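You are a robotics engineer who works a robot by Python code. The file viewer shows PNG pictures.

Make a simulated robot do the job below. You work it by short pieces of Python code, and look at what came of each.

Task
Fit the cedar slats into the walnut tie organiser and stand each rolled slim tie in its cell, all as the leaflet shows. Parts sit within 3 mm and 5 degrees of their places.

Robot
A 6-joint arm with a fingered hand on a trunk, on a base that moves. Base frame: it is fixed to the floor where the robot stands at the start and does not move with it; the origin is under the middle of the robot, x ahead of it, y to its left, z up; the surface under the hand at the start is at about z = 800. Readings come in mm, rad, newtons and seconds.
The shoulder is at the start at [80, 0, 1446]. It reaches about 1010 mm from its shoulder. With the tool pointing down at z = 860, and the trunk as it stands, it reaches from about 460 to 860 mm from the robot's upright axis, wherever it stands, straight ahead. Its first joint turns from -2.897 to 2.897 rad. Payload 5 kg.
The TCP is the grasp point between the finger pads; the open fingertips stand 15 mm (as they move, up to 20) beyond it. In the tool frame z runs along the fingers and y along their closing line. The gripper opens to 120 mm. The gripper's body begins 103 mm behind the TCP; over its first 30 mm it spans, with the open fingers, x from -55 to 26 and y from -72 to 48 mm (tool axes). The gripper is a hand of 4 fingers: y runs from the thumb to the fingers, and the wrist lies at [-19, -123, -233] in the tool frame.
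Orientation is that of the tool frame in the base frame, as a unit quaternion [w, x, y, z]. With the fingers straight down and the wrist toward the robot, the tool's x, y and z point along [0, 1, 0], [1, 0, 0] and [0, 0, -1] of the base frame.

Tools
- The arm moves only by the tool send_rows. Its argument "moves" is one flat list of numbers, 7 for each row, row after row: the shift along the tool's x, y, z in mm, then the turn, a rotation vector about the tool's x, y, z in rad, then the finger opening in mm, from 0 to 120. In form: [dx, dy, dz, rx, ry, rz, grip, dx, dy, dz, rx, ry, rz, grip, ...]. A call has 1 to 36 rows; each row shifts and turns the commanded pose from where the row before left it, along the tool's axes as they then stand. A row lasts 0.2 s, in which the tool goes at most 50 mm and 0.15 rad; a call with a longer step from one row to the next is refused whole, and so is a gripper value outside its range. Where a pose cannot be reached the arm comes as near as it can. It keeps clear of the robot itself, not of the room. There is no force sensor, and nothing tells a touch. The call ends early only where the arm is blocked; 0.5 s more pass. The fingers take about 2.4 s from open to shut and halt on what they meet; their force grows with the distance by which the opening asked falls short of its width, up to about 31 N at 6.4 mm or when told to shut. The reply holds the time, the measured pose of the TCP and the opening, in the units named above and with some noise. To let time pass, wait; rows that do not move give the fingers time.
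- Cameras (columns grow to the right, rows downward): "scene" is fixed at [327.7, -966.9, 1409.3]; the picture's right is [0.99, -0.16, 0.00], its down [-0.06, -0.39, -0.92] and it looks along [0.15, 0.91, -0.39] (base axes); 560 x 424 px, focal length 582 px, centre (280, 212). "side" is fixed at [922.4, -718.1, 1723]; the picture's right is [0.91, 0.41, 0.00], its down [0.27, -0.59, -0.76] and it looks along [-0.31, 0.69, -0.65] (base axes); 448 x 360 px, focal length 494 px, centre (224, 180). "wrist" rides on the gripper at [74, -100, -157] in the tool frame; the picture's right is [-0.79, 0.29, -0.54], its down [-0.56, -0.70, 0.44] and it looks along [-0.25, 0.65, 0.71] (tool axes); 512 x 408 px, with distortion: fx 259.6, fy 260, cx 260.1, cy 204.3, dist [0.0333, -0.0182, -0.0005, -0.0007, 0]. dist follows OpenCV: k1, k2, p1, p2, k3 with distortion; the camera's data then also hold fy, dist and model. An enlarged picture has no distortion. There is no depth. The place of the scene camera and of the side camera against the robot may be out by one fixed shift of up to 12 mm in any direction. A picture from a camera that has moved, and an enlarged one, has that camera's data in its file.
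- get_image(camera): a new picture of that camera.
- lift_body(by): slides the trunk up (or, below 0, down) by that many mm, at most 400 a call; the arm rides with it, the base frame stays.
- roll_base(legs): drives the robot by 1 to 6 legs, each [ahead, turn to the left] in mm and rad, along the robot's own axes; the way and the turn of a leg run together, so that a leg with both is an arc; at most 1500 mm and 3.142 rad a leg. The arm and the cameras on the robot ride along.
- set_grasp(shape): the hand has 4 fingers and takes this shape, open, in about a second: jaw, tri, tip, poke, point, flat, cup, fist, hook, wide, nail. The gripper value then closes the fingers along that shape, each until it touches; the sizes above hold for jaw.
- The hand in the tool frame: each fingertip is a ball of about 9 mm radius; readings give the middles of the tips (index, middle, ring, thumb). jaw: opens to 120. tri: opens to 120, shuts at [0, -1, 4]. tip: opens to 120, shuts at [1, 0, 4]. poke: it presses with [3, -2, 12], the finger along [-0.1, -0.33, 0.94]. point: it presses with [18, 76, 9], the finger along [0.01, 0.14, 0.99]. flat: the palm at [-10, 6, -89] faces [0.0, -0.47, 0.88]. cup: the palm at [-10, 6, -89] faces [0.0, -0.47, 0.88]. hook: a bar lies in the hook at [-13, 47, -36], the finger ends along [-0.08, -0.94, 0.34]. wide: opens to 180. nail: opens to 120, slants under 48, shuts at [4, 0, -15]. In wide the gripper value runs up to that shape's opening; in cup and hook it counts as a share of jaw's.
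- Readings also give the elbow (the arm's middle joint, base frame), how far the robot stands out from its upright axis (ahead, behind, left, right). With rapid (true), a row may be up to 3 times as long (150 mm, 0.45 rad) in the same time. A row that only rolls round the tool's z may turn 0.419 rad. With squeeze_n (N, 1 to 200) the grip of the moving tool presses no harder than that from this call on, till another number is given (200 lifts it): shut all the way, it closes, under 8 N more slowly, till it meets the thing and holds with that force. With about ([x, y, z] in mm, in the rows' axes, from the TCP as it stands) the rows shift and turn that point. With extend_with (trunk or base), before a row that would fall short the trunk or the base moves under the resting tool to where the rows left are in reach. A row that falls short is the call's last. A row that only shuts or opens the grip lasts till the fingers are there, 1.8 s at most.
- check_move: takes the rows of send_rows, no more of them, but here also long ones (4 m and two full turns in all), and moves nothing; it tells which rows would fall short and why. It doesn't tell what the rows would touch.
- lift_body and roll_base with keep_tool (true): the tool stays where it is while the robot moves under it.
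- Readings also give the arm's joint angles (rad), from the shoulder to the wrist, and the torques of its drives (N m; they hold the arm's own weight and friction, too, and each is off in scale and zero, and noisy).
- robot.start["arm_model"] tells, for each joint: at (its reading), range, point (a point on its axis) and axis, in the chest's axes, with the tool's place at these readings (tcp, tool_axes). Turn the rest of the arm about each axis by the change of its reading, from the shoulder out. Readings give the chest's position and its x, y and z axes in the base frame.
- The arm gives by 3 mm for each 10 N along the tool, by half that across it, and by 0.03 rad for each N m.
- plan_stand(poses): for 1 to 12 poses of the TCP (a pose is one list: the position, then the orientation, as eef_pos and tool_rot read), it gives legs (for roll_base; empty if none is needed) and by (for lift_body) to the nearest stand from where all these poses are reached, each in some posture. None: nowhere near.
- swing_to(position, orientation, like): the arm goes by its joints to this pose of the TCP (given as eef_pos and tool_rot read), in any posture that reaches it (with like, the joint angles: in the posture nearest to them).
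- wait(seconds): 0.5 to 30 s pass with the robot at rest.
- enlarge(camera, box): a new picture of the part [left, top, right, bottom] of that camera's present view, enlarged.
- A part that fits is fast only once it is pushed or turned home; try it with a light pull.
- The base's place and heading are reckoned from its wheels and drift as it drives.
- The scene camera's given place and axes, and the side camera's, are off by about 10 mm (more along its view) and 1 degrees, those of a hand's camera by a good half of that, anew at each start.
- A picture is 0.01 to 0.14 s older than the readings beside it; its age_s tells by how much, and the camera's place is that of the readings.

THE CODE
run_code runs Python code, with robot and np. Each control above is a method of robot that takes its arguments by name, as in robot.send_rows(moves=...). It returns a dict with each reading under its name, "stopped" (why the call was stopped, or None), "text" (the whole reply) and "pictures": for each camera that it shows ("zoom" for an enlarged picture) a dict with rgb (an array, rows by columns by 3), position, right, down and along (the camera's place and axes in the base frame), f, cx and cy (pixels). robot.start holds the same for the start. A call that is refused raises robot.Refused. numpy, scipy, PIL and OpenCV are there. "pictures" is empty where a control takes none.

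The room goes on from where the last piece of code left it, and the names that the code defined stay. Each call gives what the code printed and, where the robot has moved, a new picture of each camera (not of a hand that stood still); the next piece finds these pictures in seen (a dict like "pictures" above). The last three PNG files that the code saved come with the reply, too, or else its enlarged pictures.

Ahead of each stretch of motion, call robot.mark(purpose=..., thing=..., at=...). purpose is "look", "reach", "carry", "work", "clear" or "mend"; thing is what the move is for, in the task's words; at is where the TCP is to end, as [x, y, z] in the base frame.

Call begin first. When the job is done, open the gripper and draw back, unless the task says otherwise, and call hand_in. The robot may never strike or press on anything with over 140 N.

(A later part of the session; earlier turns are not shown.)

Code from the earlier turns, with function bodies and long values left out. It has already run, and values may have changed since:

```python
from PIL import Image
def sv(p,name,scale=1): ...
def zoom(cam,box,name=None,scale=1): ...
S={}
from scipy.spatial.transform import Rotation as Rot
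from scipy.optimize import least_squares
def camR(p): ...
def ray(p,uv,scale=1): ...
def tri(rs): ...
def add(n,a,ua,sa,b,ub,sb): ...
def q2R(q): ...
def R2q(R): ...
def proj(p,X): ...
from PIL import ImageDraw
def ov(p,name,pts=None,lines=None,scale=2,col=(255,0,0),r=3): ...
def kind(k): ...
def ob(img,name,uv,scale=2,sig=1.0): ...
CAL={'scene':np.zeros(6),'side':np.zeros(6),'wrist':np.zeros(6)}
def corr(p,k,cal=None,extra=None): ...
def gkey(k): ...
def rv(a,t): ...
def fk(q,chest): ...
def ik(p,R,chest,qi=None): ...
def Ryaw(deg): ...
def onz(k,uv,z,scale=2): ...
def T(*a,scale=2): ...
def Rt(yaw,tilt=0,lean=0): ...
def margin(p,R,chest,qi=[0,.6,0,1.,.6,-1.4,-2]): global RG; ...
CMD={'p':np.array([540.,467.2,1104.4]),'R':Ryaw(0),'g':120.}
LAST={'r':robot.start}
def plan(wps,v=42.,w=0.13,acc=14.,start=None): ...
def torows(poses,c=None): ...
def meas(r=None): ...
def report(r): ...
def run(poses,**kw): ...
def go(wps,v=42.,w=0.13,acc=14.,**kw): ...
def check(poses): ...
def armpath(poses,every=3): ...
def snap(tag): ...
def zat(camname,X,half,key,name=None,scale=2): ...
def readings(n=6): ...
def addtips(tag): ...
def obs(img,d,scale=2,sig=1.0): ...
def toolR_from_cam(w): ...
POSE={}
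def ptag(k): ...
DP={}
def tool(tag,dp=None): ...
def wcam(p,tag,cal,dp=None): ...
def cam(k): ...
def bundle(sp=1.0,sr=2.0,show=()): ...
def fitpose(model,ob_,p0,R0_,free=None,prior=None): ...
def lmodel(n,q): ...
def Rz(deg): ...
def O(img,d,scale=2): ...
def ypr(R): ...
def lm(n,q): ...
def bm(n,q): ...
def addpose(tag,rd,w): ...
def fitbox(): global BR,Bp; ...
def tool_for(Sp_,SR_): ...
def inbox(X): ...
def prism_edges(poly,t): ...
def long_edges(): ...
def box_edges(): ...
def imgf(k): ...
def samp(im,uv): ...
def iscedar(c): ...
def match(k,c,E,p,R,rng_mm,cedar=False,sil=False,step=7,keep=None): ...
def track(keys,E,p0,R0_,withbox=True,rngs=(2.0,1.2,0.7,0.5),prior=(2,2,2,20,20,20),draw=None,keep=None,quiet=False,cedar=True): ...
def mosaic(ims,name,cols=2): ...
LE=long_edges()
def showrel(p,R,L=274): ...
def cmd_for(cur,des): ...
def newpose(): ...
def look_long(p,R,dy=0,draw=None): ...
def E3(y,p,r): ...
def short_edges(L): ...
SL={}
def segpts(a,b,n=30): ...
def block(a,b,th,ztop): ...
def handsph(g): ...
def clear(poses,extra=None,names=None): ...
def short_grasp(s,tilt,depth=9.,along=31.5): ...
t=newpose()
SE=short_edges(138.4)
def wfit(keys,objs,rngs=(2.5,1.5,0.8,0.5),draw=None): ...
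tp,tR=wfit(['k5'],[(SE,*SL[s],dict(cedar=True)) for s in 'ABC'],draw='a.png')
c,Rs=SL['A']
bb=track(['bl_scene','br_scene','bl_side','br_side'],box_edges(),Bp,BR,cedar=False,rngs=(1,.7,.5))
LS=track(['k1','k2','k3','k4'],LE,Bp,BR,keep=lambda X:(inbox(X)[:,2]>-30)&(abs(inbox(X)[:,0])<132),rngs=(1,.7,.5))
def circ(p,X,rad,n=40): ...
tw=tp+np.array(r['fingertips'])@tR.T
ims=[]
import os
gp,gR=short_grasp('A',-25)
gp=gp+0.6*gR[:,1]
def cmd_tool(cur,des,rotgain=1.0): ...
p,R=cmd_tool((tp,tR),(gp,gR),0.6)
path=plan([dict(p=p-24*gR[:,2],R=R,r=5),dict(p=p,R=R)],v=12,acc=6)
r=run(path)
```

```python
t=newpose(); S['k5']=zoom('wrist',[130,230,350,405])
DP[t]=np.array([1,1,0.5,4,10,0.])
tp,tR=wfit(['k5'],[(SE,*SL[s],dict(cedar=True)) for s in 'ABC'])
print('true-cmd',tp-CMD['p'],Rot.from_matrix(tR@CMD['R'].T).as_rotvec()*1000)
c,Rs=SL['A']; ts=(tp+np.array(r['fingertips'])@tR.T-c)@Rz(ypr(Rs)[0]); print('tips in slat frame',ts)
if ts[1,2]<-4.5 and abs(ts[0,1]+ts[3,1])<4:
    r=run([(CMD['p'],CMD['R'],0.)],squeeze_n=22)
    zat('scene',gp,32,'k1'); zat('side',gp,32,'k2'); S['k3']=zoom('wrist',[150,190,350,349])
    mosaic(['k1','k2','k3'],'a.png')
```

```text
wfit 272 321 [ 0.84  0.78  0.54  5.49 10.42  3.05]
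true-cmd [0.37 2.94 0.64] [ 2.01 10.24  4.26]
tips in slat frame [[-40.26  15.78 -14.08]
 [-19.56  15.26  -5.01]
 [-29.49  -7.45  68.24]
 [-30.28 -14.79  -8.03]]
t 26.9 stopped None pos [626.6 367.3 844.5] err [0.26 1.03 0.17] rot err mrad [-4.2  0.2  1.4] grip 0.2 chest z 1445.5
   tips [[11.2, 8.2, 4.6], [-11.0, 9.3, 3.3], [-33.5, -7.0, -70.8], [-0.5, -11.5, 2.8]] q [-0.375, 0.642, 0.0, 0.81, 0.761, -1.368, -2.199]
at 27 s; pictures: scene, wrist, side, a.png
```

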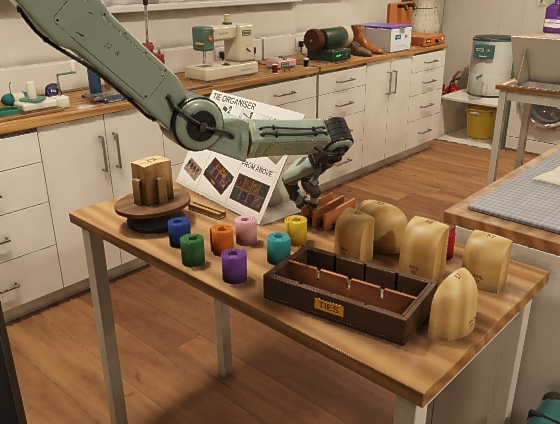

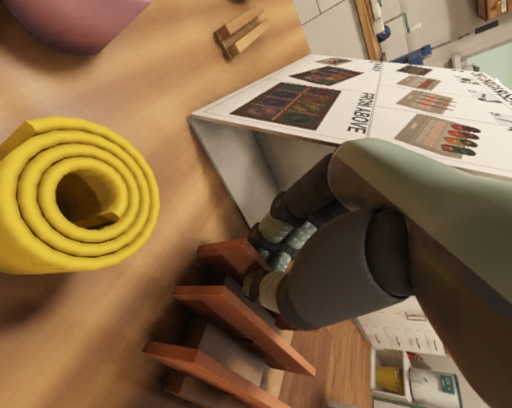

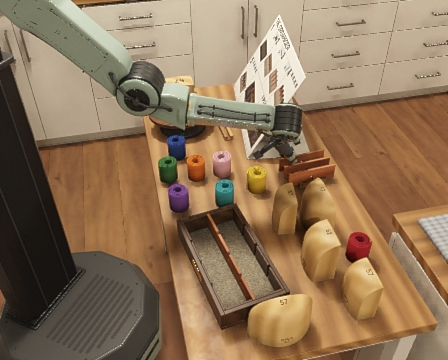

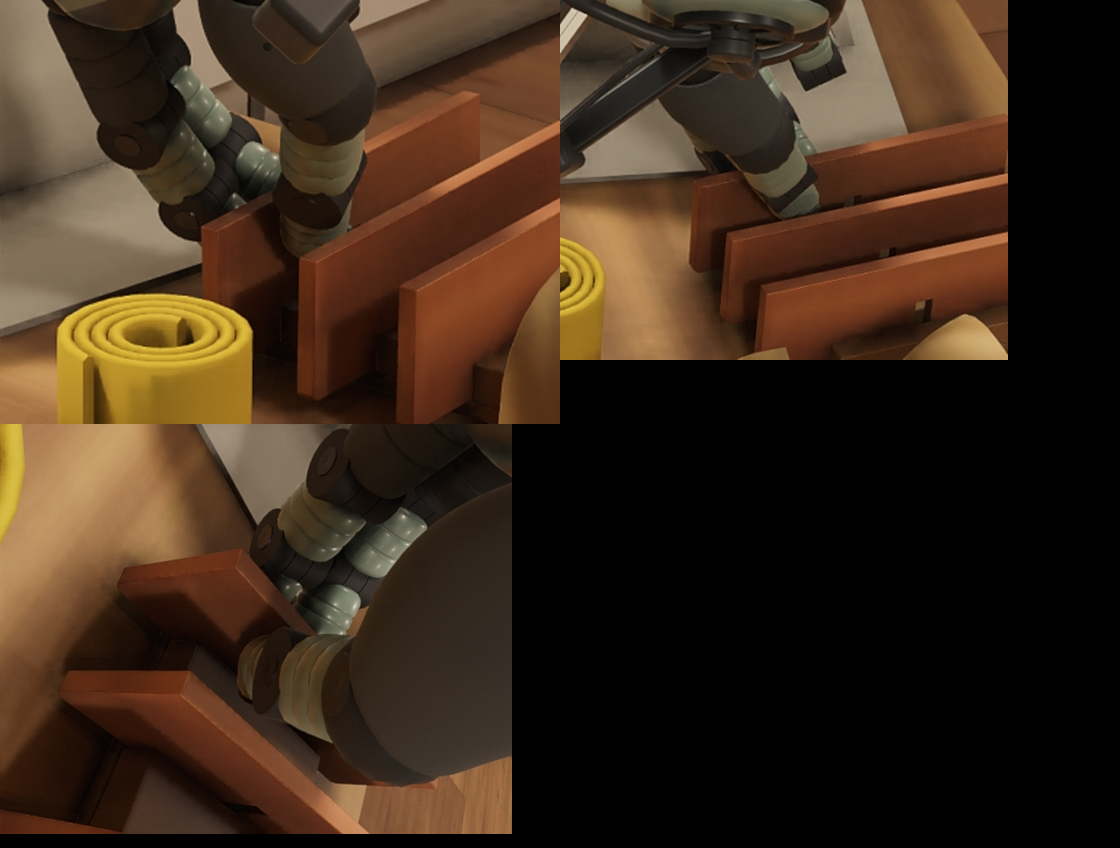

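```python
robot.mark(purpose='carry',thing='short cedar slat',at=[543.,-10.,850.])
pg=CMD['p'].copy(); pm=meas()[0]
r=go([dict(p=pg+[0,0,18],v=9,r=8),dict(p=pg+[-17,-19,62],v=28)])
t=newpose(); DP[t]=np.array([1,1,0.5,4,10,0.])
mv=meas()[0]-pm; c,Rs=SL['A']
zat('scene',c+mv+[0,0,-15],40,'k1'); zat('side',c+mv+[0,0,-15],38,'k2'); S['k3']=zoom('wrist',[170,215,350,358])
cur=track(['k1','k2'],SE,c+mv+[-1,1,0],Rz(43.5),rngs=(4,2.5,1.5,.8,.5),prior=(3,3,3,40,40,40),draw='a.png'); print(cur[0],ypr(cur[1]))
```

```text
t 28.5 stopped None pos [609.4 348.2 905.2] err [ 0.06  0.93 -1.13] rot err mrad [-5.3 -2.4  0.8] grip 0.2 chest z 1445.5
   tips [[11.2, 8.2, 4.6], [-11.0, 9.3, 3.3], [-33.2, -4.6, -78.2], [-1.3, -11.0, 3.4]] q [-0.354, 0.539, 0.0, 1.175, 0.744, -1.574, -2.035]
k1 131/145 k2 127/132 | sd [0.04 0.13 0.07 1.53 1.28 0.69] dp 
[633.35 369.73 913.77] [42.8  -0.12 -2.38]
at 29 s; pictures: scene, wrist, side, a.png
```

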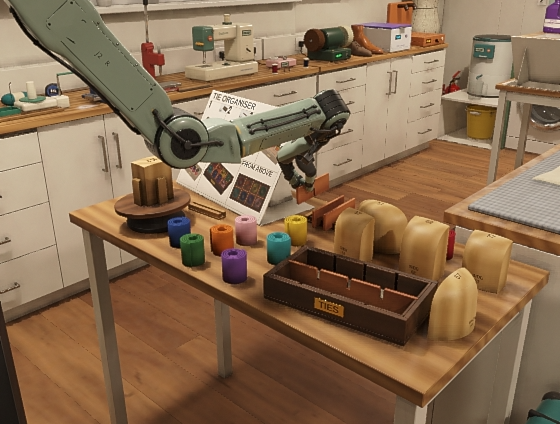

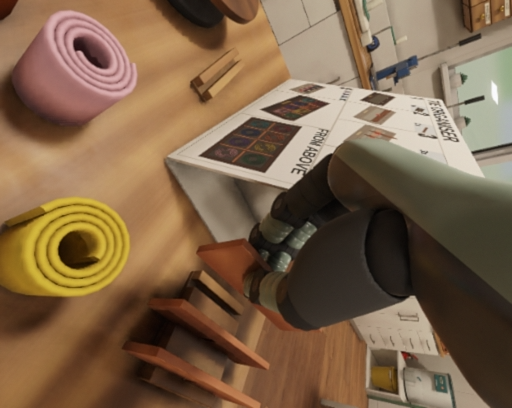

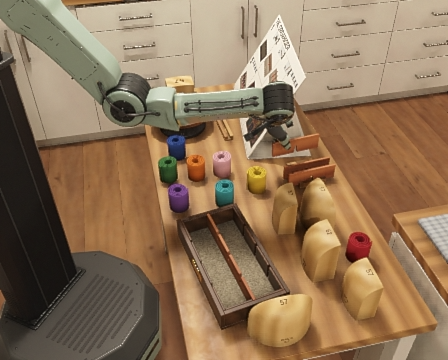

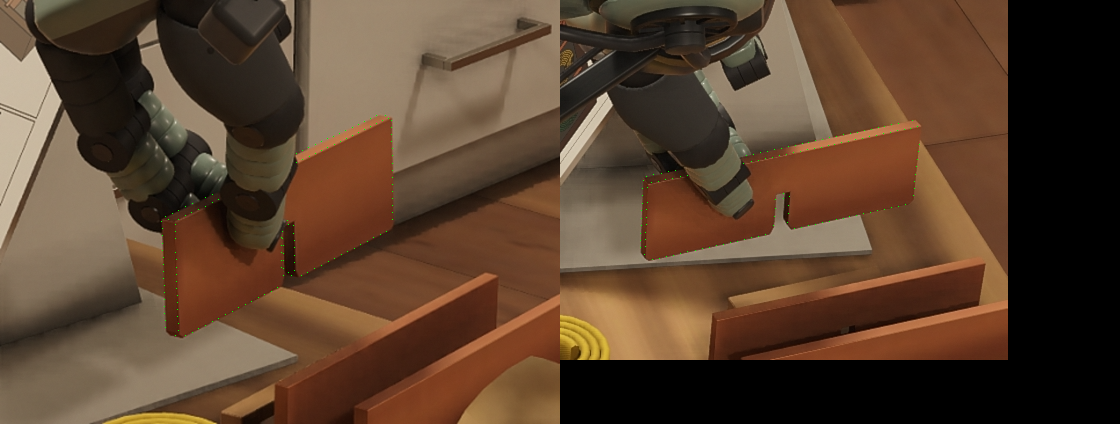

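```python
RS=BR@Rz(-90)
def slot(i,z): return Bp+BR@[(68,0,-68)[i],0,z],RS
def slat_spheres(cur):
    P=np.array([[x,0,z] for x in np.linspace(-66,66,8) for z in(-3,-22,-41)]); W=cur[0]+P@cur[1].T; return np.c_[(W-CMD['p'])@CMD['R'],np.full(len(P),4)]
for i in range(3):
    for z in(51,0):
        p,R=cmd_for(cur,slot(i,z))
        print(i,z,[ (dz,'X' if m[1]>1 else m[0][[3,5,6]].round(2)) for dz in(-20,0,20,40,60) for m in [margin(p,R,np.array([0.7,-0.3,1445.5+dz]))]])
p,R=cmd_for(cur,slot(0,52)); p2,_=cmd_for(cur,slot(0,0))
path=plan([dict(p=CMD['p']+[-30,-50,25],r=40),dict(p=p+[0,40,35],R=R,r=35),dict(p=p,R=R,v=18)],v=45)
clear(path,slat_spheres(cur)); check(path+[(p2+[0,0,25],R,0),(p2,R,0)])
```

```text
0 51 [(-20, array([ 1.47, -2.19, -2.45])), (0, array([ 1.42, -2.15, -2.5 ])), (20, array([ 1.37, -2.11, -2.54])), (40, array([ 1.31, -2.07, -2.59])), (60, array([ 1.25, -2.02, -2.63]))]
0 0 [(-20, array([ 1.34, -2.09, -2.57])), (0, array([ 1.28, -2.04, -2.61])), (20, array([ 1.21, -2.  , -2.66])), (40, array([ 1.14, -1.95, -2.7 ])), (60, array([ 1.06, -1.9 , -2.74]))]
1 51 [(-20, array([ 1.2 , -2.15, -2.58])), (0, array([ 1.14, -2.11, -2.62])), (20, array([ 1.08, -2.06, -2.67])), (40, array([ 1.01, -2.01, -2.71])), (60, array([ 0.93, -1.96, -2.76]))]
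1 0 [(-20, array([ 1.04, -2.03, -2.69])), (0, array([ 0.97, -1.98, -2.74])), (20, array([ 0.88, -1.93, -2.79])), (40, array([ 0.78, -1.86, -2.83])), (60, array([ 0.66, -1.79, -2.89]))]
2 51 [(-20, array([ 0.81, -2.04, -2.75])), (0, array([ 0.72, -1.98, -2.79])), (20, array([ 0.61, -1.91, -2.85])), (40, array([ 0.44, -1.82, -2.92])), (60, 'X')]
2 0 [(-20, array([ 0.53, -1.87, -2.88])), (0, array([ 0.21, -1.7 , -3.  ])), (20, 'X'), (40, 'X'), (60, 'X')]
clearance {'leaflet': (28, 0), 'p1': (24, 6)}
15 rows: would fall short: row 7, 8, 9, 10 (row 7: joint 5 at its end (1 is at the shoulder); short by 11.0 mm and 0.0 rad; the last pose is in reach with the trunk moved by 50.0 mm; with extend_with the robot looks for a place from which the rows are in reach)
fingertips at the last pose, as now bent (base frame): [[531.0, -10.0, 840.0], [544.0, 5.0, 850.0], [545.0, -18.0, 933.0], [551.0, -16.0, 846.0]]
at 29 s; pictures: scene, wrist, side
```

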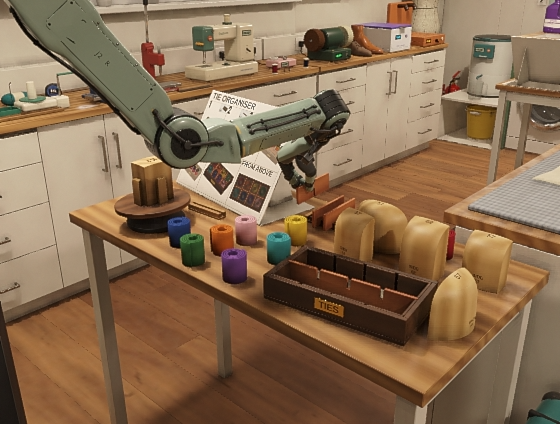

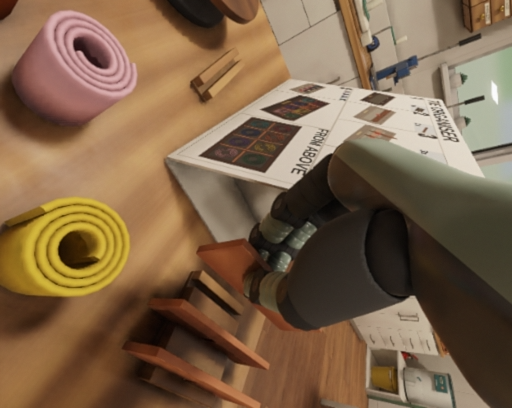

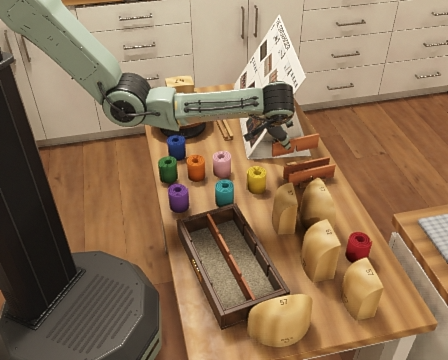

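```python
sp=slat_spheres(cur)
clear([(CMD['p']+[0,0,z],CMD['R'],0) for z in(0,30,60,85)],sp)
st2=dict(CMD,p=CMD['p']+[0,0,85])
path=plan([dict(p=[575,170,950],R=Rt(126,-25),r=80),dict(p=p+[0,20,20],R=R,r=20),dict(p=p,R=R,v=16)],v=45,start=st2)
keep=LAST['r']; LAST['r']=dict(keep); LAST['r']['chest position']=[0.7,-0.3,1445.5+85]
clear(path,sp); armpath(path,2); LAST['r']=keep
```

```text
clearance {'leaflet': (24, 0)}
clearance {'leaflet': (44, 0), 'p1': (15, 6)}
0 [608. 340. 990.] 0 e 0.0 [-0.34  0.53  1.19  0.75 -1.58 -2.04] elb [ 305.   79. 1198.] wr [ 627.  194. 1209.]
2 [598. 290. 978.] 0 e 0.0 [-0.27  0.45  1.29  0.76 -1.63 -2.06] elb [ 284.   55. 1180.] wr [ 613.  144. 1198.]
4 [583. 210. 960.] 0 e 0.0 [-0.12  0.34  1.39  0.77 -1.7  -2.13] elb [ 253.   21. 1161.] wr [ 592.   63. 1179.]
6 [566. 129. 943.] 0 e 0.0 [ 0.04  0.3   1.4   0.78 -1.81 -2.27] elb [ 239.   -6. 1154.] wr [ 581.  -19. 1161.]
8 [550.  49. 928.] 0 e 0.0 [ 0.2   0.32  1.32  0.75 -1.94 -2.49] elb [ 243.  -33. 1157.] wr [ 578. -100. 1144.]
10 [542.   5. 916.] 0 e 0.0 [ 0.28  0.35  1.24  0.71 -1.99 -2.62] elb [ 250.  -50. 1162.] wr [ 577. -144. 1131.]
12 [542. -11. 901.] 0 e 0.0 [ 0.31  0.37  1.17  0.69 -1.96 -2.68] elb [ 255.  -57. 1165.] wr [ 577. -161. 1115.]
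at 29 s; pictures: none, as the robot has not moved
```

```python
pm=meas()[0]
r=robot.lift_body(by=95); CMD['p']=CMD['p']+[0,0,95]; report(r)
path=plan([dict(p=[560,170,958],R=Rt(126,-25),r=80),dict(p=p+[0,20,20],R=R,r=20),dict(p=p,R=R,v=16)],v=45)
clear(path,sp); check(path)
```

```text
t 30.2 stopped None pos [ 610.5  348.4 1000.3] err [ 1.16  1.13 -1.03] rot err mrad [-4.2  0.2  1.4] grip 0.2 chest z 1540.0
   tips [[11.6, 6.4, 5.3], [-11.0, 9.3, 3.3], [-33.2, -4.6, -78.2], [-1.3, -11.0, 3.4]] q [-0.354, 0.541, 0.0, 1.169, 0.745, -1.571, -2.037]
clearance {'leaflet': (46, 0), 'p1': (27, 6)}
13 rows: every row is in reach
fingertips at the last pose, as now bent (base frame): [[530.0, -11.0, 891.0], [543.0, 4.0, 902.0], [545.0, -18.0, 985.0], [551.0, -17.0, 898.0]]
at 30 s; pictures: scene, wrist, side
```

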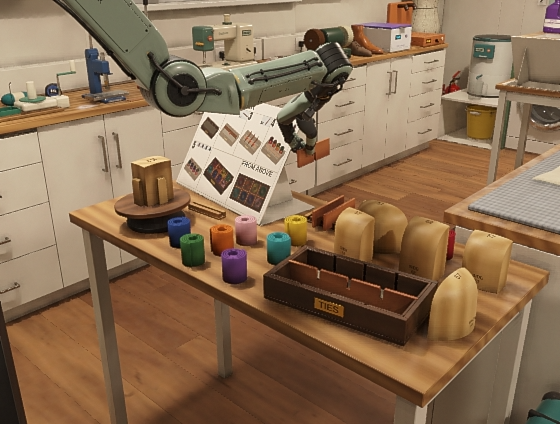

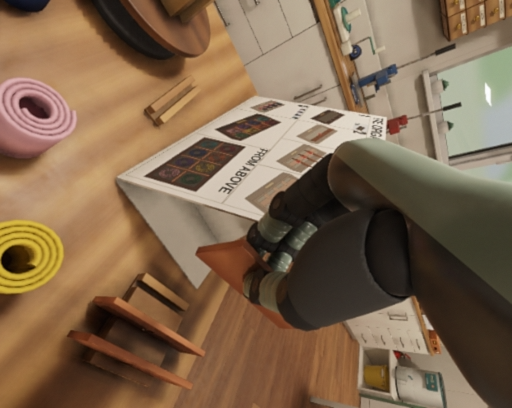

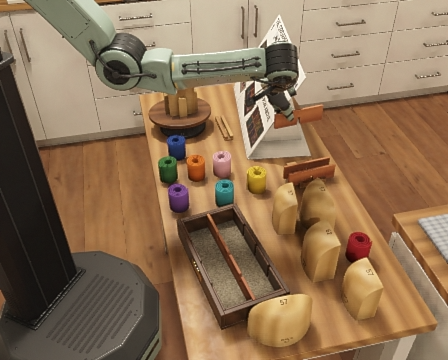

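```python
r=run(path)
def look_short(p,R,rngs=(3,2,1.2,.7,.5),draw='a.png',wrist=True):
    t=newpose(); DP[t]=np.zeros(6)
    zat('scene',p+[0,0,-25],47,'k1'); zat('side',p+[0,0,-25],42,'k2'); S['k3']=zoom('wrist',[130,200,370,391])
    keep=lambda X:(inbox(X)[:,2]>1)|((np.abs(inbox(X)[:,1])<64)&(inbox(X)[:,2]>-30))
    c=track(['k1','k2'],SE,p,R,rngs=rngs,prior=(3,3,3,40,40,40),keep=keep,quiet=True)
    def sh(c):
        p,R=c; print('rel',inbox(p)[0],ypr(RS.T@R),'bottom far/near',inbox(p+R@[69.2,0,-44])[0],inbox(p+R@[-69.2,0,-44])[0])
    sh(c)
    if wrist:
        wfit(['k3'],[(SE,*c,dict(cedar=True,keep=keep)),(box_edges(),Bp,BR,dict(sil=True)),(LE,*LS,dict(cedar=True,keep=lambda X:(inbox(X)[:,2]>-25)&(abs(inbox(X)[:,0])<132)))])
        c=track(['k1','k2','k3'],SE,*c,rngs=(.8,.5),prior=(3,3,3,40,40,40),keep=keep,draw=draw); sh(c)
    return c
cur=look_short(*slot(0,52))
```

```text
t 33.2 stopped None pos [542.2 -10.6 900.3] err [ 0.55  0.33 -0.53] rot err mrad [ 0.7 -0.7 -0. ] grip 0.2 chest z 1540.0
   tips [[11.6, 6.4, 5.3], [-11.0, 9.3, 3.3], [-33.2, -4.6, -78.2], [-0.3, -11.2, 3.1]] q [0.312, 0.375, 0.0, 1.127, 0.679, -1.936, -2.709]
rel [69.38 -0.42 50.7 ] [ 0.71  0.39 -1.06] bottom far/near [ 69.42 -69.32   6.23] [67.71 69.06  7.19]
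wfit 268 314 [-0.32  0.87  0.23  3.77 -0.72  1.9 ]
k1 108/124 k2 125/136 k3 80/85 k3(box) 112/130 | sd [0.04 0.1  0.07 1.14 1.07 0.62] dp [-0.3  0.7  0.3  3.1  0.4  2.6]
rel [69.38 -0.35 50.69] [ 0.69  0.33 -1.1 ] bottom far/near [ 69.37 -69.3    6.3 ] [67.71 69.09  7.1 ]
at 33 s; pictures: scene, wrist, side, a.png
```

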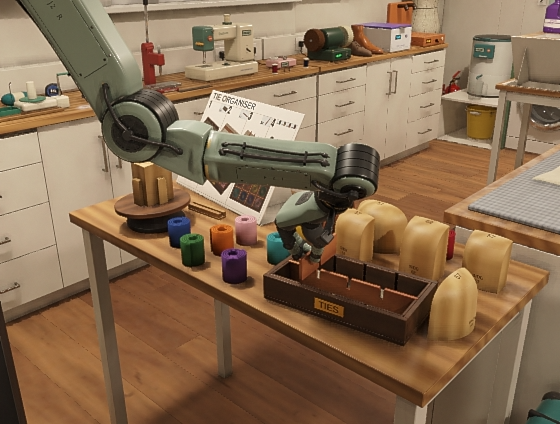

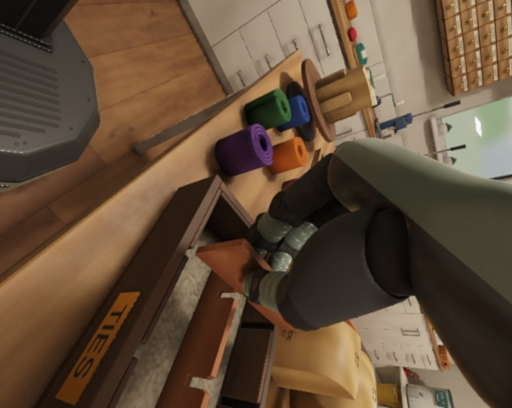

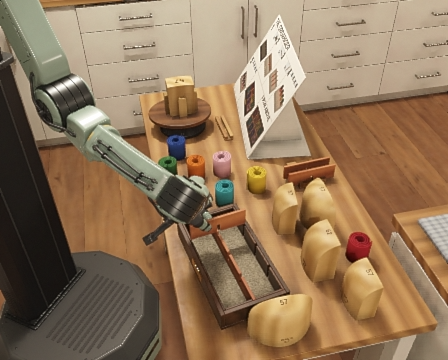

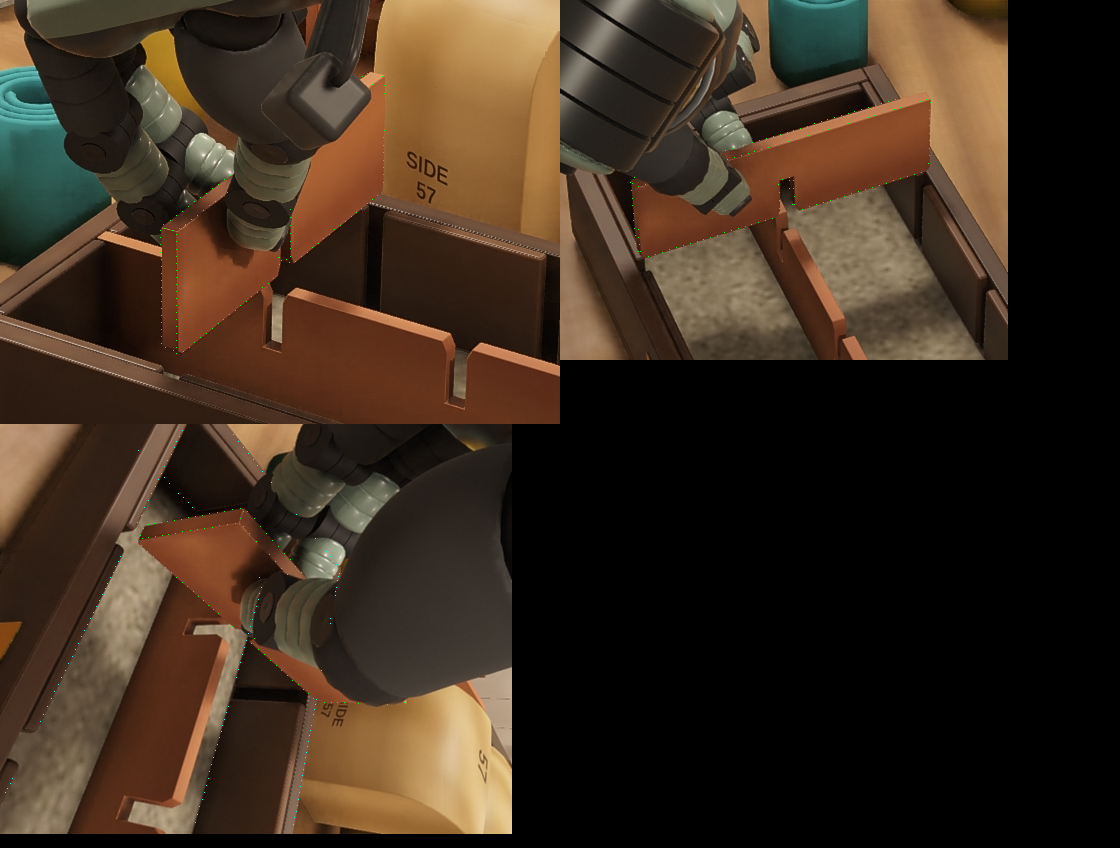

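```python
def slot(i,z): return Bp+BR@[(68,0,-68)[i]+0.15,0,z],RS
des=slot(0,46); p,R=cmd_for(cur,des)
r=go([dict(p=p,R=R)],v=5,acc=4)
cur=look_short(*des,rngs=(1.5,1,.7,.5),draw=None)
```

```text
t 34.0 stopped None pos [541.8 -12.4 894.9] err [-0.15 -0.74 -1.03] rot err mrad [-3.7  2.6 -1.2] grip 0.2 chest z 1540.0
   tips [[11.6, 6.4, 5.3], [-11.0, 9.3, 3.3], [-33.2, -4.6, -78.2], [-0.3, -11.2, 3.1]] q [0.321, 0.386, 0.0, 1.091, 0.688, -1.925, -2.712]
rel [68.43  0.73 45.73] [-0.11  0.3   0.11] bottom far/near [ 68.38 -68.24   1.37] [68.65 70.16  2.1 ]
wfit 257 297 [-0.12  1.08  0.61  2.75  0.31 -0.45]
k1 101/115 k2 127/138 k3 84/88 k3(box) 120/128 | sd [0.04 0.1  0.08 1.19 1.07 0.7 ] dp [-0.1  1.1  0.5  2.6  1.  -0.3]
rel [68.43  0.79 45.7 ] [-0.15  0.22  0.1 ] bottom far/near [ 68.33 -68.24   1.43] [68.68 70.16  1.97]
at 34 s; pictures: scene, wrist, side, 172_zoom.png, 173_zoom.png, 174_zoom.png
```

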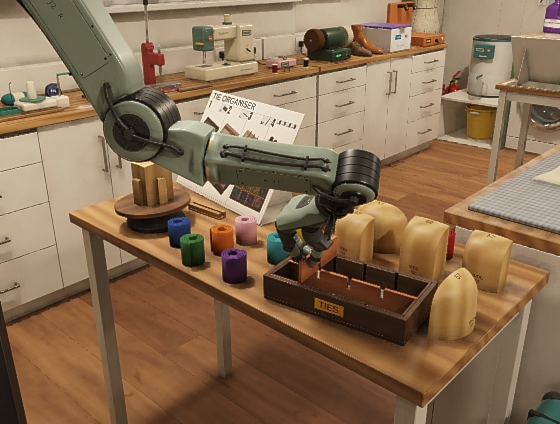

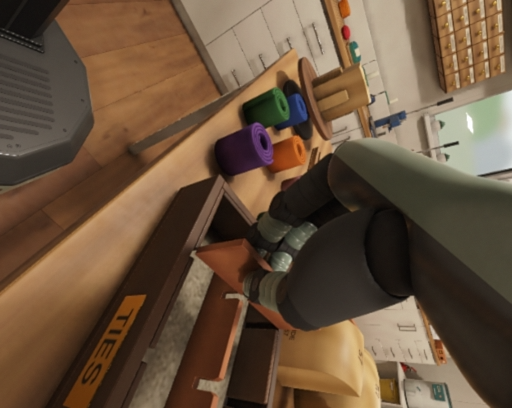

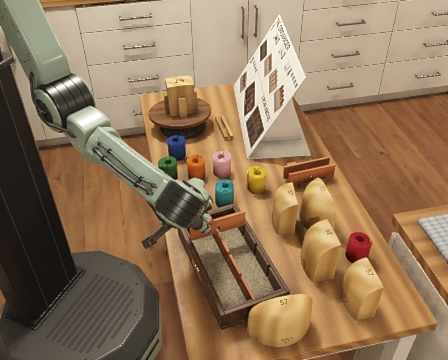

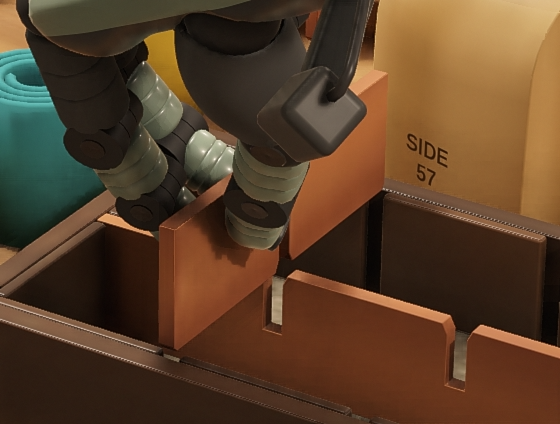

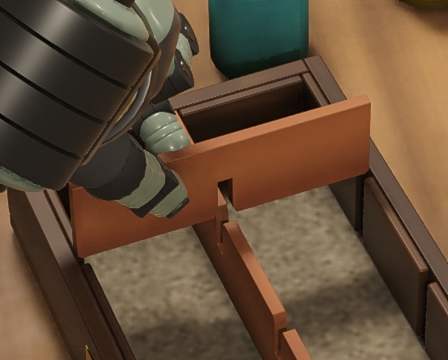

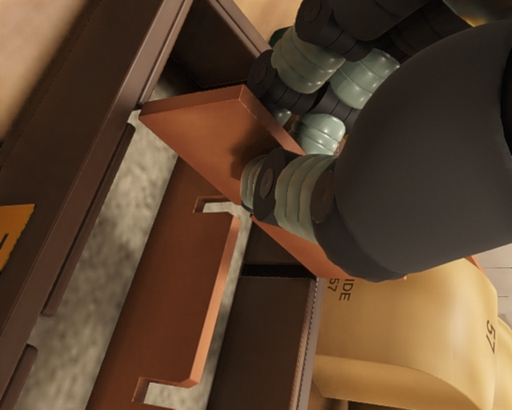

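```python
p=CMD['p']+BR@[-0.3,-0.8,0]; R=CMD['R']
r=run([(p+[0,0,-0.5],R,0.),(p+[0,0,-2],R,0.),(p+[0,0,-5],R,0.),(p+[0,0,-9],R,0.)])
cur=look_short(*slot(0,36.7),rngs=(2.5,1.5,1,.7,.5),draw=None); mosaic(['k1','k2'],'a.png')
```

```text
t 35.1 stopped None pos [542.6 -11.  886.5] err [-0.12  0.29 -0.43] rot err mrad [-2.9  0.8 -1.5] grip 0.2 chest z 1540.8
   tips [[11.6, 6.4, 5.3], [-11.0, 9.3, 3.3], [-33.2, -4.6, -78.2], [-0.3, -11.2, 3.1]] q [0.319, 0.394, 0.0, 1.051, 0.682, -1.901, -2.733]
rel [67.68  0.85 39.45] [-0.47 -2.53  0.82] bottom far/near [ 67.73 -70.23  -1.45] [68.86 68.03 -7.55]
wfit 235 266 [-0.2   0.17  1.06  4.69 -2.15  0.31]
k1 94/103 k2 123/135 k3 72/78 k3(box) 110/120 | sd [0.04 0.11 0.1  1.25 1.01 0.85] dp [-0.1  0.6  0.7  5.4 -1.6 -0.3]
rel [67.68  0.91 39.42] [-0.51 -2.61  0.85] bottom far/near [ 67.7  -70.23  -1.38] [68.93 68.03 -7.67]
at 35 s; pictures: scene, wrist, side, a.png
```

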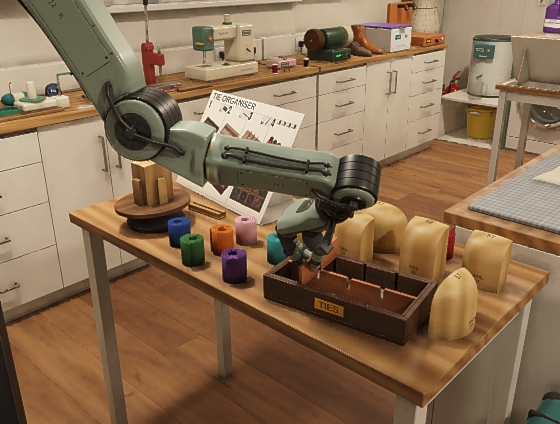

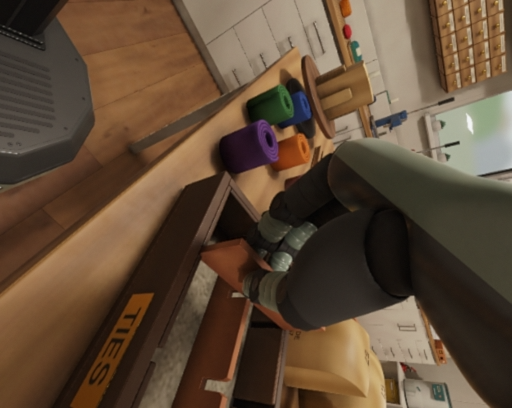

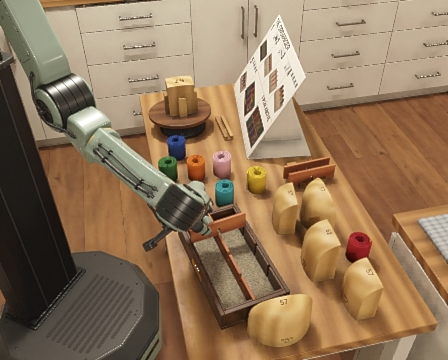

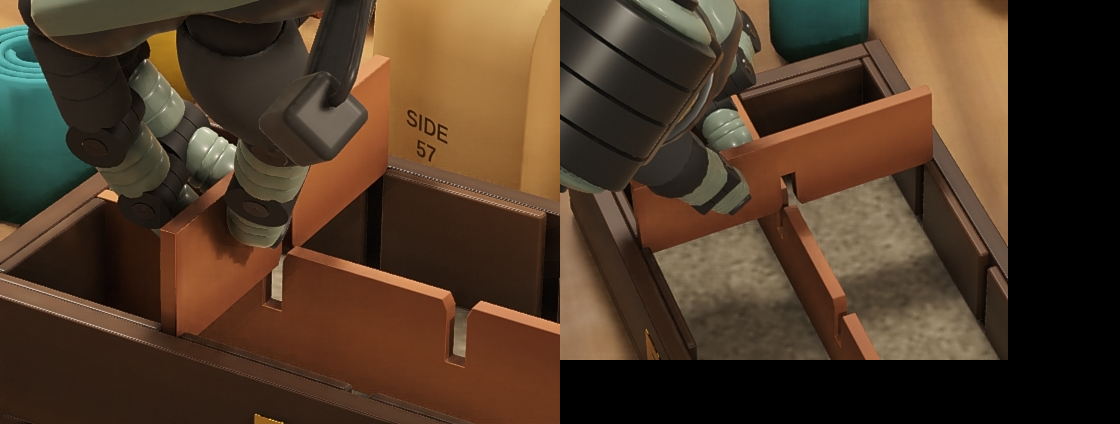

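```python
robot.mark(purpose='mend',thing='short cedar slat',at=[542.,-12.,886.])
w1=cmd_for(cur,(Bp+BR@[67.9,2.1,39.6],RS@E3(-0.35,-2.6,0.7)))
w2=cmd_for(cur,(Bp+BR@[68.0,1.3,38.0],RS@E3(-0.25,-1.5,0.5)))
r=run([(*w1,0.),(*w1,0.),(*w2,0.)])
cur=look_short(Bp+BR@[68.1,0.4,37],RS@E3(0,-0.3,0.3),rngs=(2.5,1.5,1,.7,.5),draw=None); mosaic(['k1','k2'],'a.png')
```

```text
t 36.0 stopped None pos [542.2 -10.8 886.3] err [-0.04  0.79  0.18] rot err mrad [2.8 1.3 3.6] grip 0.2 chest z 1540.8
   tips [[11.5, 7.7, 5.0], [-11.0, 9.3, 3.3], [-33.2, -4.6, -78.2], [-0.3, -11.2, 3.1]] q [0.312, 0.398, 0.0, 1.051, 0.668, -1.904, -2.728]
rel [67.81  1.03 39.29] [-0.59 -2.58  0.6 ] bottom far/near [ 67.54 -70.08  -1.55] [68.97 68.17 -7.78]
wfit 239 266 [-0.15  0.09  1.59  4.29 -1.3   0.53]
k1 95/101 k2 123/135 k3 75/80 k3(box) 109/117 | sd [0.04 0.11 0.09 1.24 1.06 0.77] dp [-0.1  0.6  1.1  4.7 -1.8 -0.3]
rel [67.84  1.07 39.23] [-0.61 -2.64  0.6 ] bottom far/near [ 67.54 -70.09  -1.53] [69.02 68.16 -7.91]
at 36 s; pictures: scene, wrist, side, a.png
```

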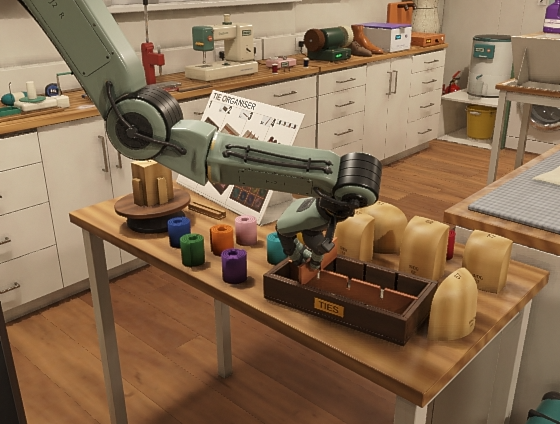

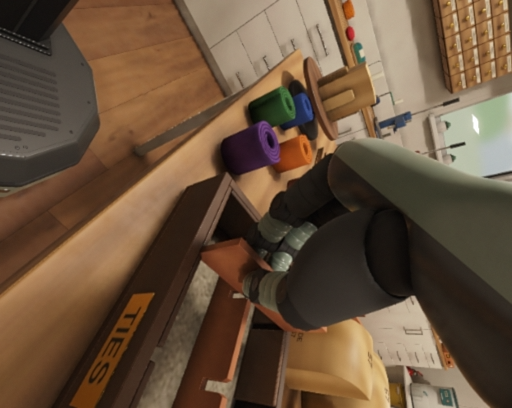

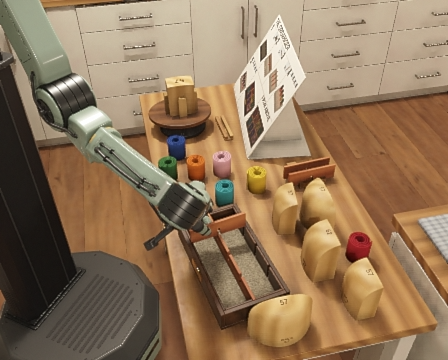

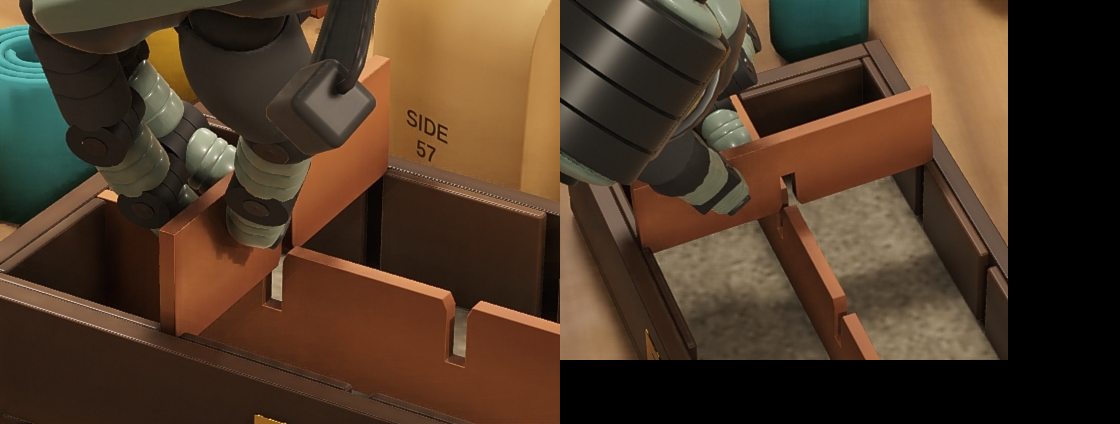

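```python
far=cur[0]+cur[1]@[69,0,-44]; near=cur[0]+cur[1]@[-69,0,-44]
zat('scene',far,16,'z1'); zat('side',far,14,'z2'); zat('side',near,14,'z3'); zat('wrist',near,30,'z4')
mosaic(['z1','z2','z3','z4'],'a.png'); print(r['joint torques'])
```

```text
[-1.91, 18.86, -1.61, 9.97, 1.35, -0.31, 0.32]
at 36 s; pictures: a.png
```

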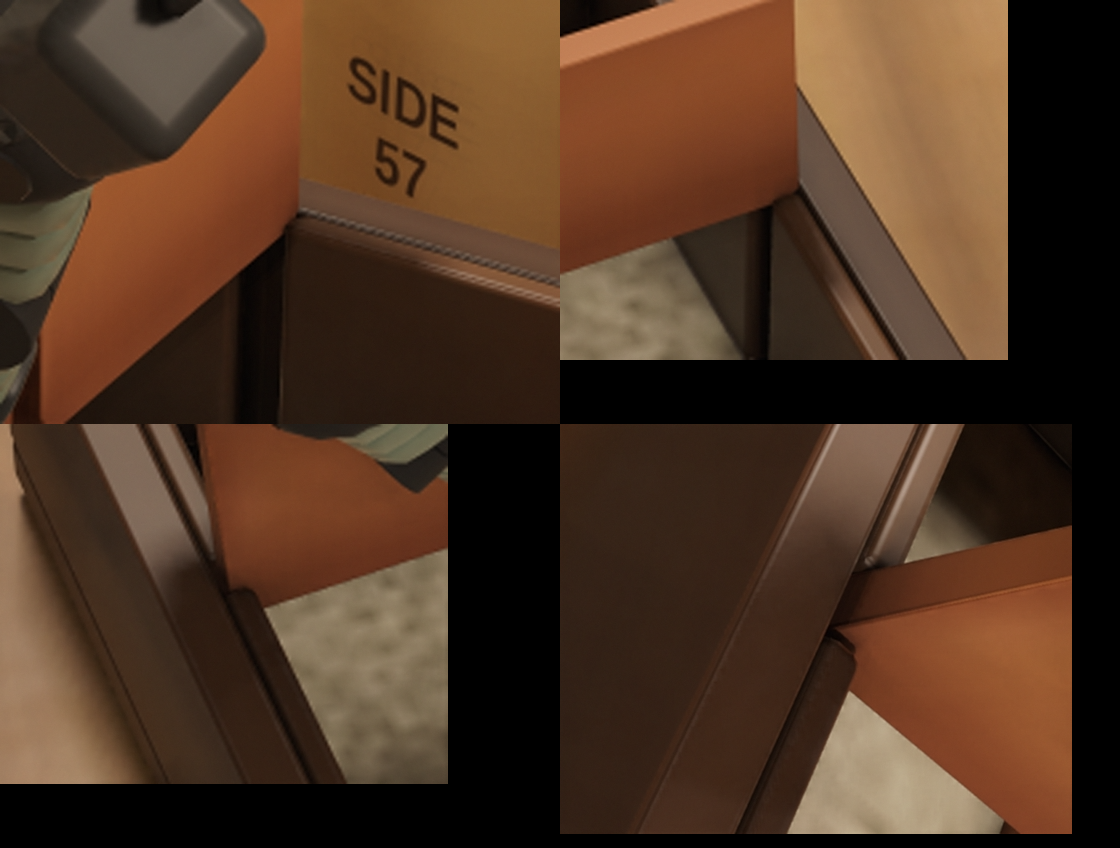

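```python
p=CMD['p']+BR@[0.2,1.8,0.3]
r=run([(p,CMD['R'],0.),(p,CMD['R'],0.)])
cur=look_short(Bp+BR@[68.1,0.8,38],RS@E3(-0.2,-1,0.3),rngs=(3,2,1.2,.7,.5),draw=None); mosaic(['k1','k2'],'a.png')
```

```text
t 36.8 stopped None pos [541.1 -12.4 886.8] err [0.24 0.37 0.38] rot err mrad [3.1 1.5 1.8] grip 0.2 chest z 1539.6
   tips [[12.0, 6.4, 5.5], [-11.0, 9.3, 3.3], [-33.2, -4.6, -78.2], [-0.3, -11.2, 3.1]] q [0.312, 0.396, 0.0, 1.054, 0.667, -1.906, -2.728]
rel [68.24  0.82 37.42] [-0.18 -0.35  0.29] bottom far/near [ 68.24 -68.65  -6.16] [68.69 69.75 -7.  ]
wfit 239 265 [ 0.27  0.78  0.99  3.54 -0.07  0.6 ]
k1 85/98 k2 113/125 k3 74/80 k3(box) 110/120 | sd [0.05 0.12 0.1  1.44 1.26 0.89] dp [ 0.3  1.3  0.5  4.  -0.4 -0.4]
rel [68.27  0.85 37.38] [-0.2  -0.4   0.27] bottom far/near [ 68.24 -68.65  -6.14] [68.71 69.74 -7.11]
at 37 s; pictures: scene, wrist, side, a.png
```

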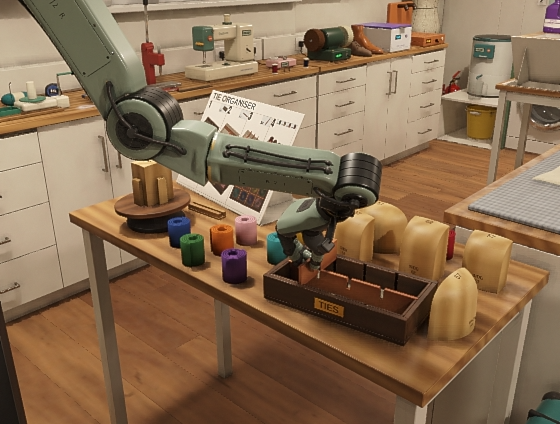

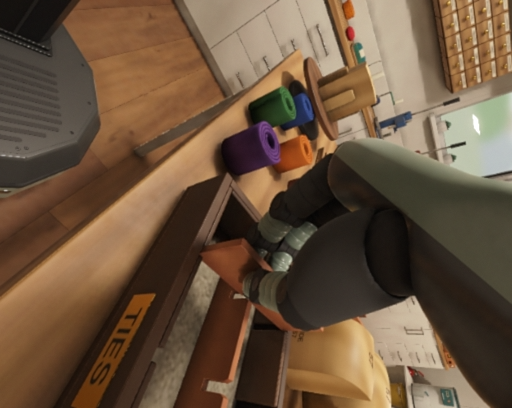

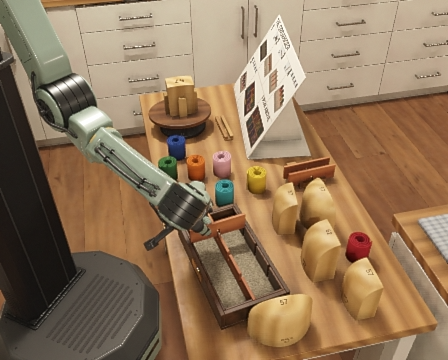

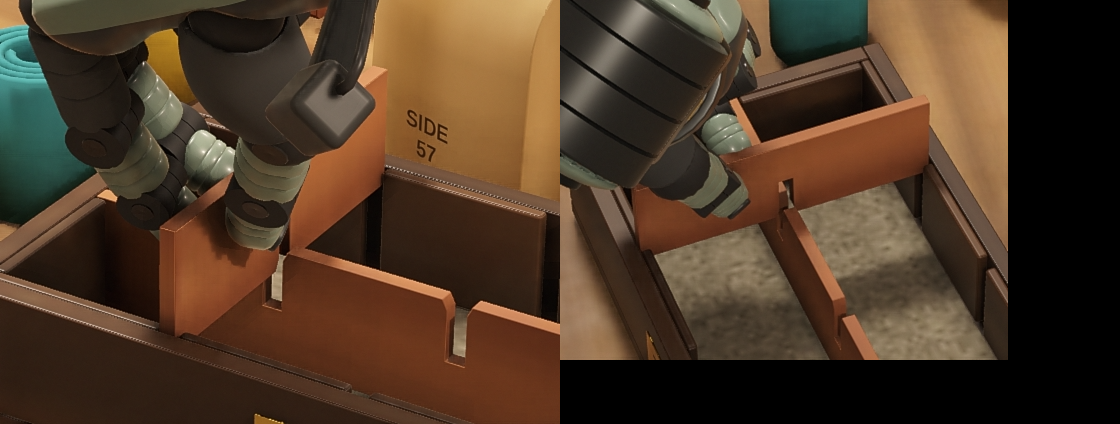

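```python
robot.mark(purpose='carry',thing='short cedar slat',at=[542.,-12.,850.])
def slot(i,z): return Bp+BR@[(68,0,-68)[i]+0.2,0.3,z],RS
p,R=cmd_for(cur,slot(0,16))
r=go([dict(p=p,R=R)],v=6,acc=4)
cur=look_short(*slot(0,16),rngs=(2.5,1.5,1,.7,.5),draw=None); mosaic(['k1','k2'],'a.png')
```

```text
t 38.2 stopped None pos [543.7 -11.6 864.4] err [ 2.32  0.93 -0.89] rot err mrad [ 3.5  3.1 -0.3] grip 0.2 chest z 1539.6
   tips [[12.3, 7.8, 5.0], [-11.0, 9.3, 3.3], [-33.2, -4.6, -78.2], [-0.3, -11.2, 3.1]] q [0.311, 0.417, 0.0, 0.956, 0.648, -1.845, -2.775]
rel [67.62  0.64 16.15] [-0.26 -0.13  0.35] bottom far/near [ 67.57 -68.66 -27.69] [ 68.2   69.74 -28.01]
wfit 185 206 [-0.69 -0.74  1.48 -0.09  4.82  4.08]
k1 58/66 k2 92/99 k3 47/51 k3(box) 103/112 | sd [0.05 0.16 0.12 1.34 1.36 0.9 ] dp [-0.6 -2.4  2.7 -0.2 12.3  7.6]
rel [67.59  0.75 16.16] [-0.26 -0.14  0.31] bottom far/near [ 67.51 -68.56 -27.66] [ 68.14  69.84 -28.01]
at 38 s; pictures: scene, wrist, side, a.png
```

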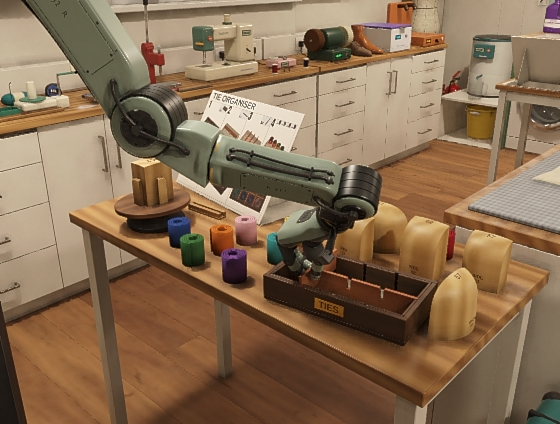

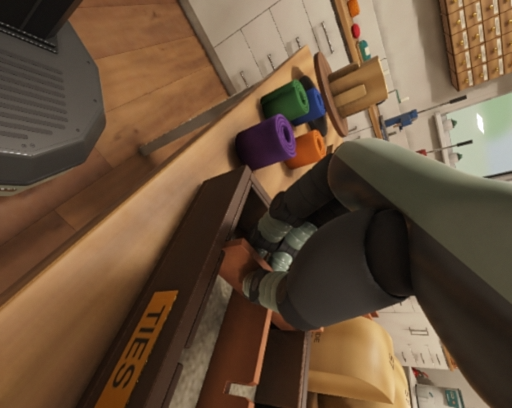

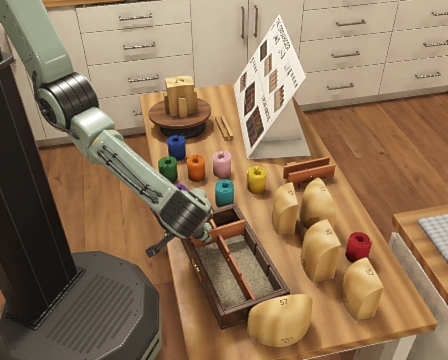

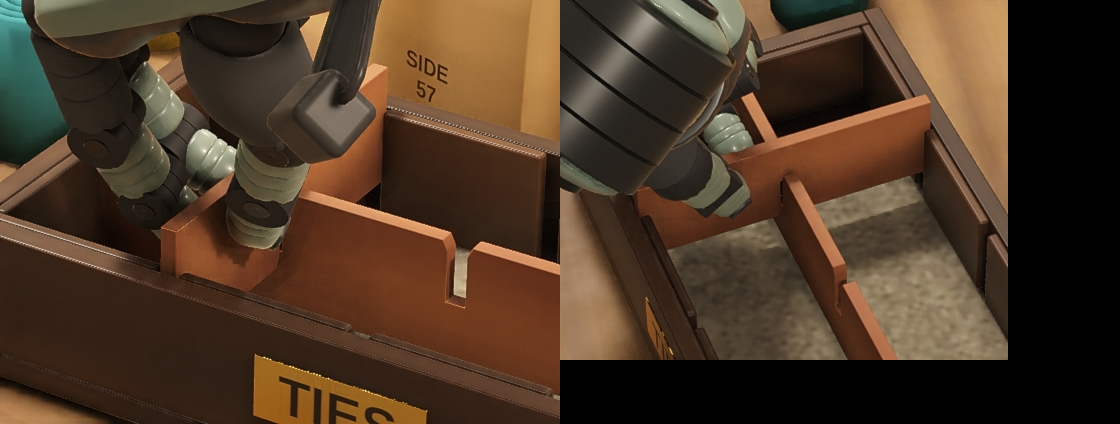

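```python
p=CMD['p']+BR@[0.6,0,-16.2]
r=go([dict(p=p)],v=6,acc=4)
cur=look_short(*slot(0,0),rngs=(2.5,1.5,1,.7,.5),draw=None,wrist=False); mosaic(['k1','k2'],'a.png'); print(r['joint torques'])
```

```text
t 39.2 stopped None pos [540.6 -11.3 849.7] err [-0.36  0.81  0.61] rot err mrad [3.8 1.1 1.3] grip 0.3 chest z 1539.6
   tips [[11.1, 6.8, 5.5], [-11.0, 9.3, 3.3], [-33.2, -4.6, -78.2], [-0.3, -11.2, 3.1]] q [0.309, 0.433, 0.0, 0.881, 0.639, -1.796, -2.812]
rel [66.06 -0.08  2.43] [1.19 1.55 2.58] bottom far/near [ 69.46 -68.01 -43.39] [ 66.58  70.31 -39.64]
[-1.38, 19.47, -1.02, 8.91, 0.82, -0.94, 0.31]
at 39 s; pictures: scene, wrist, side, a.png
```

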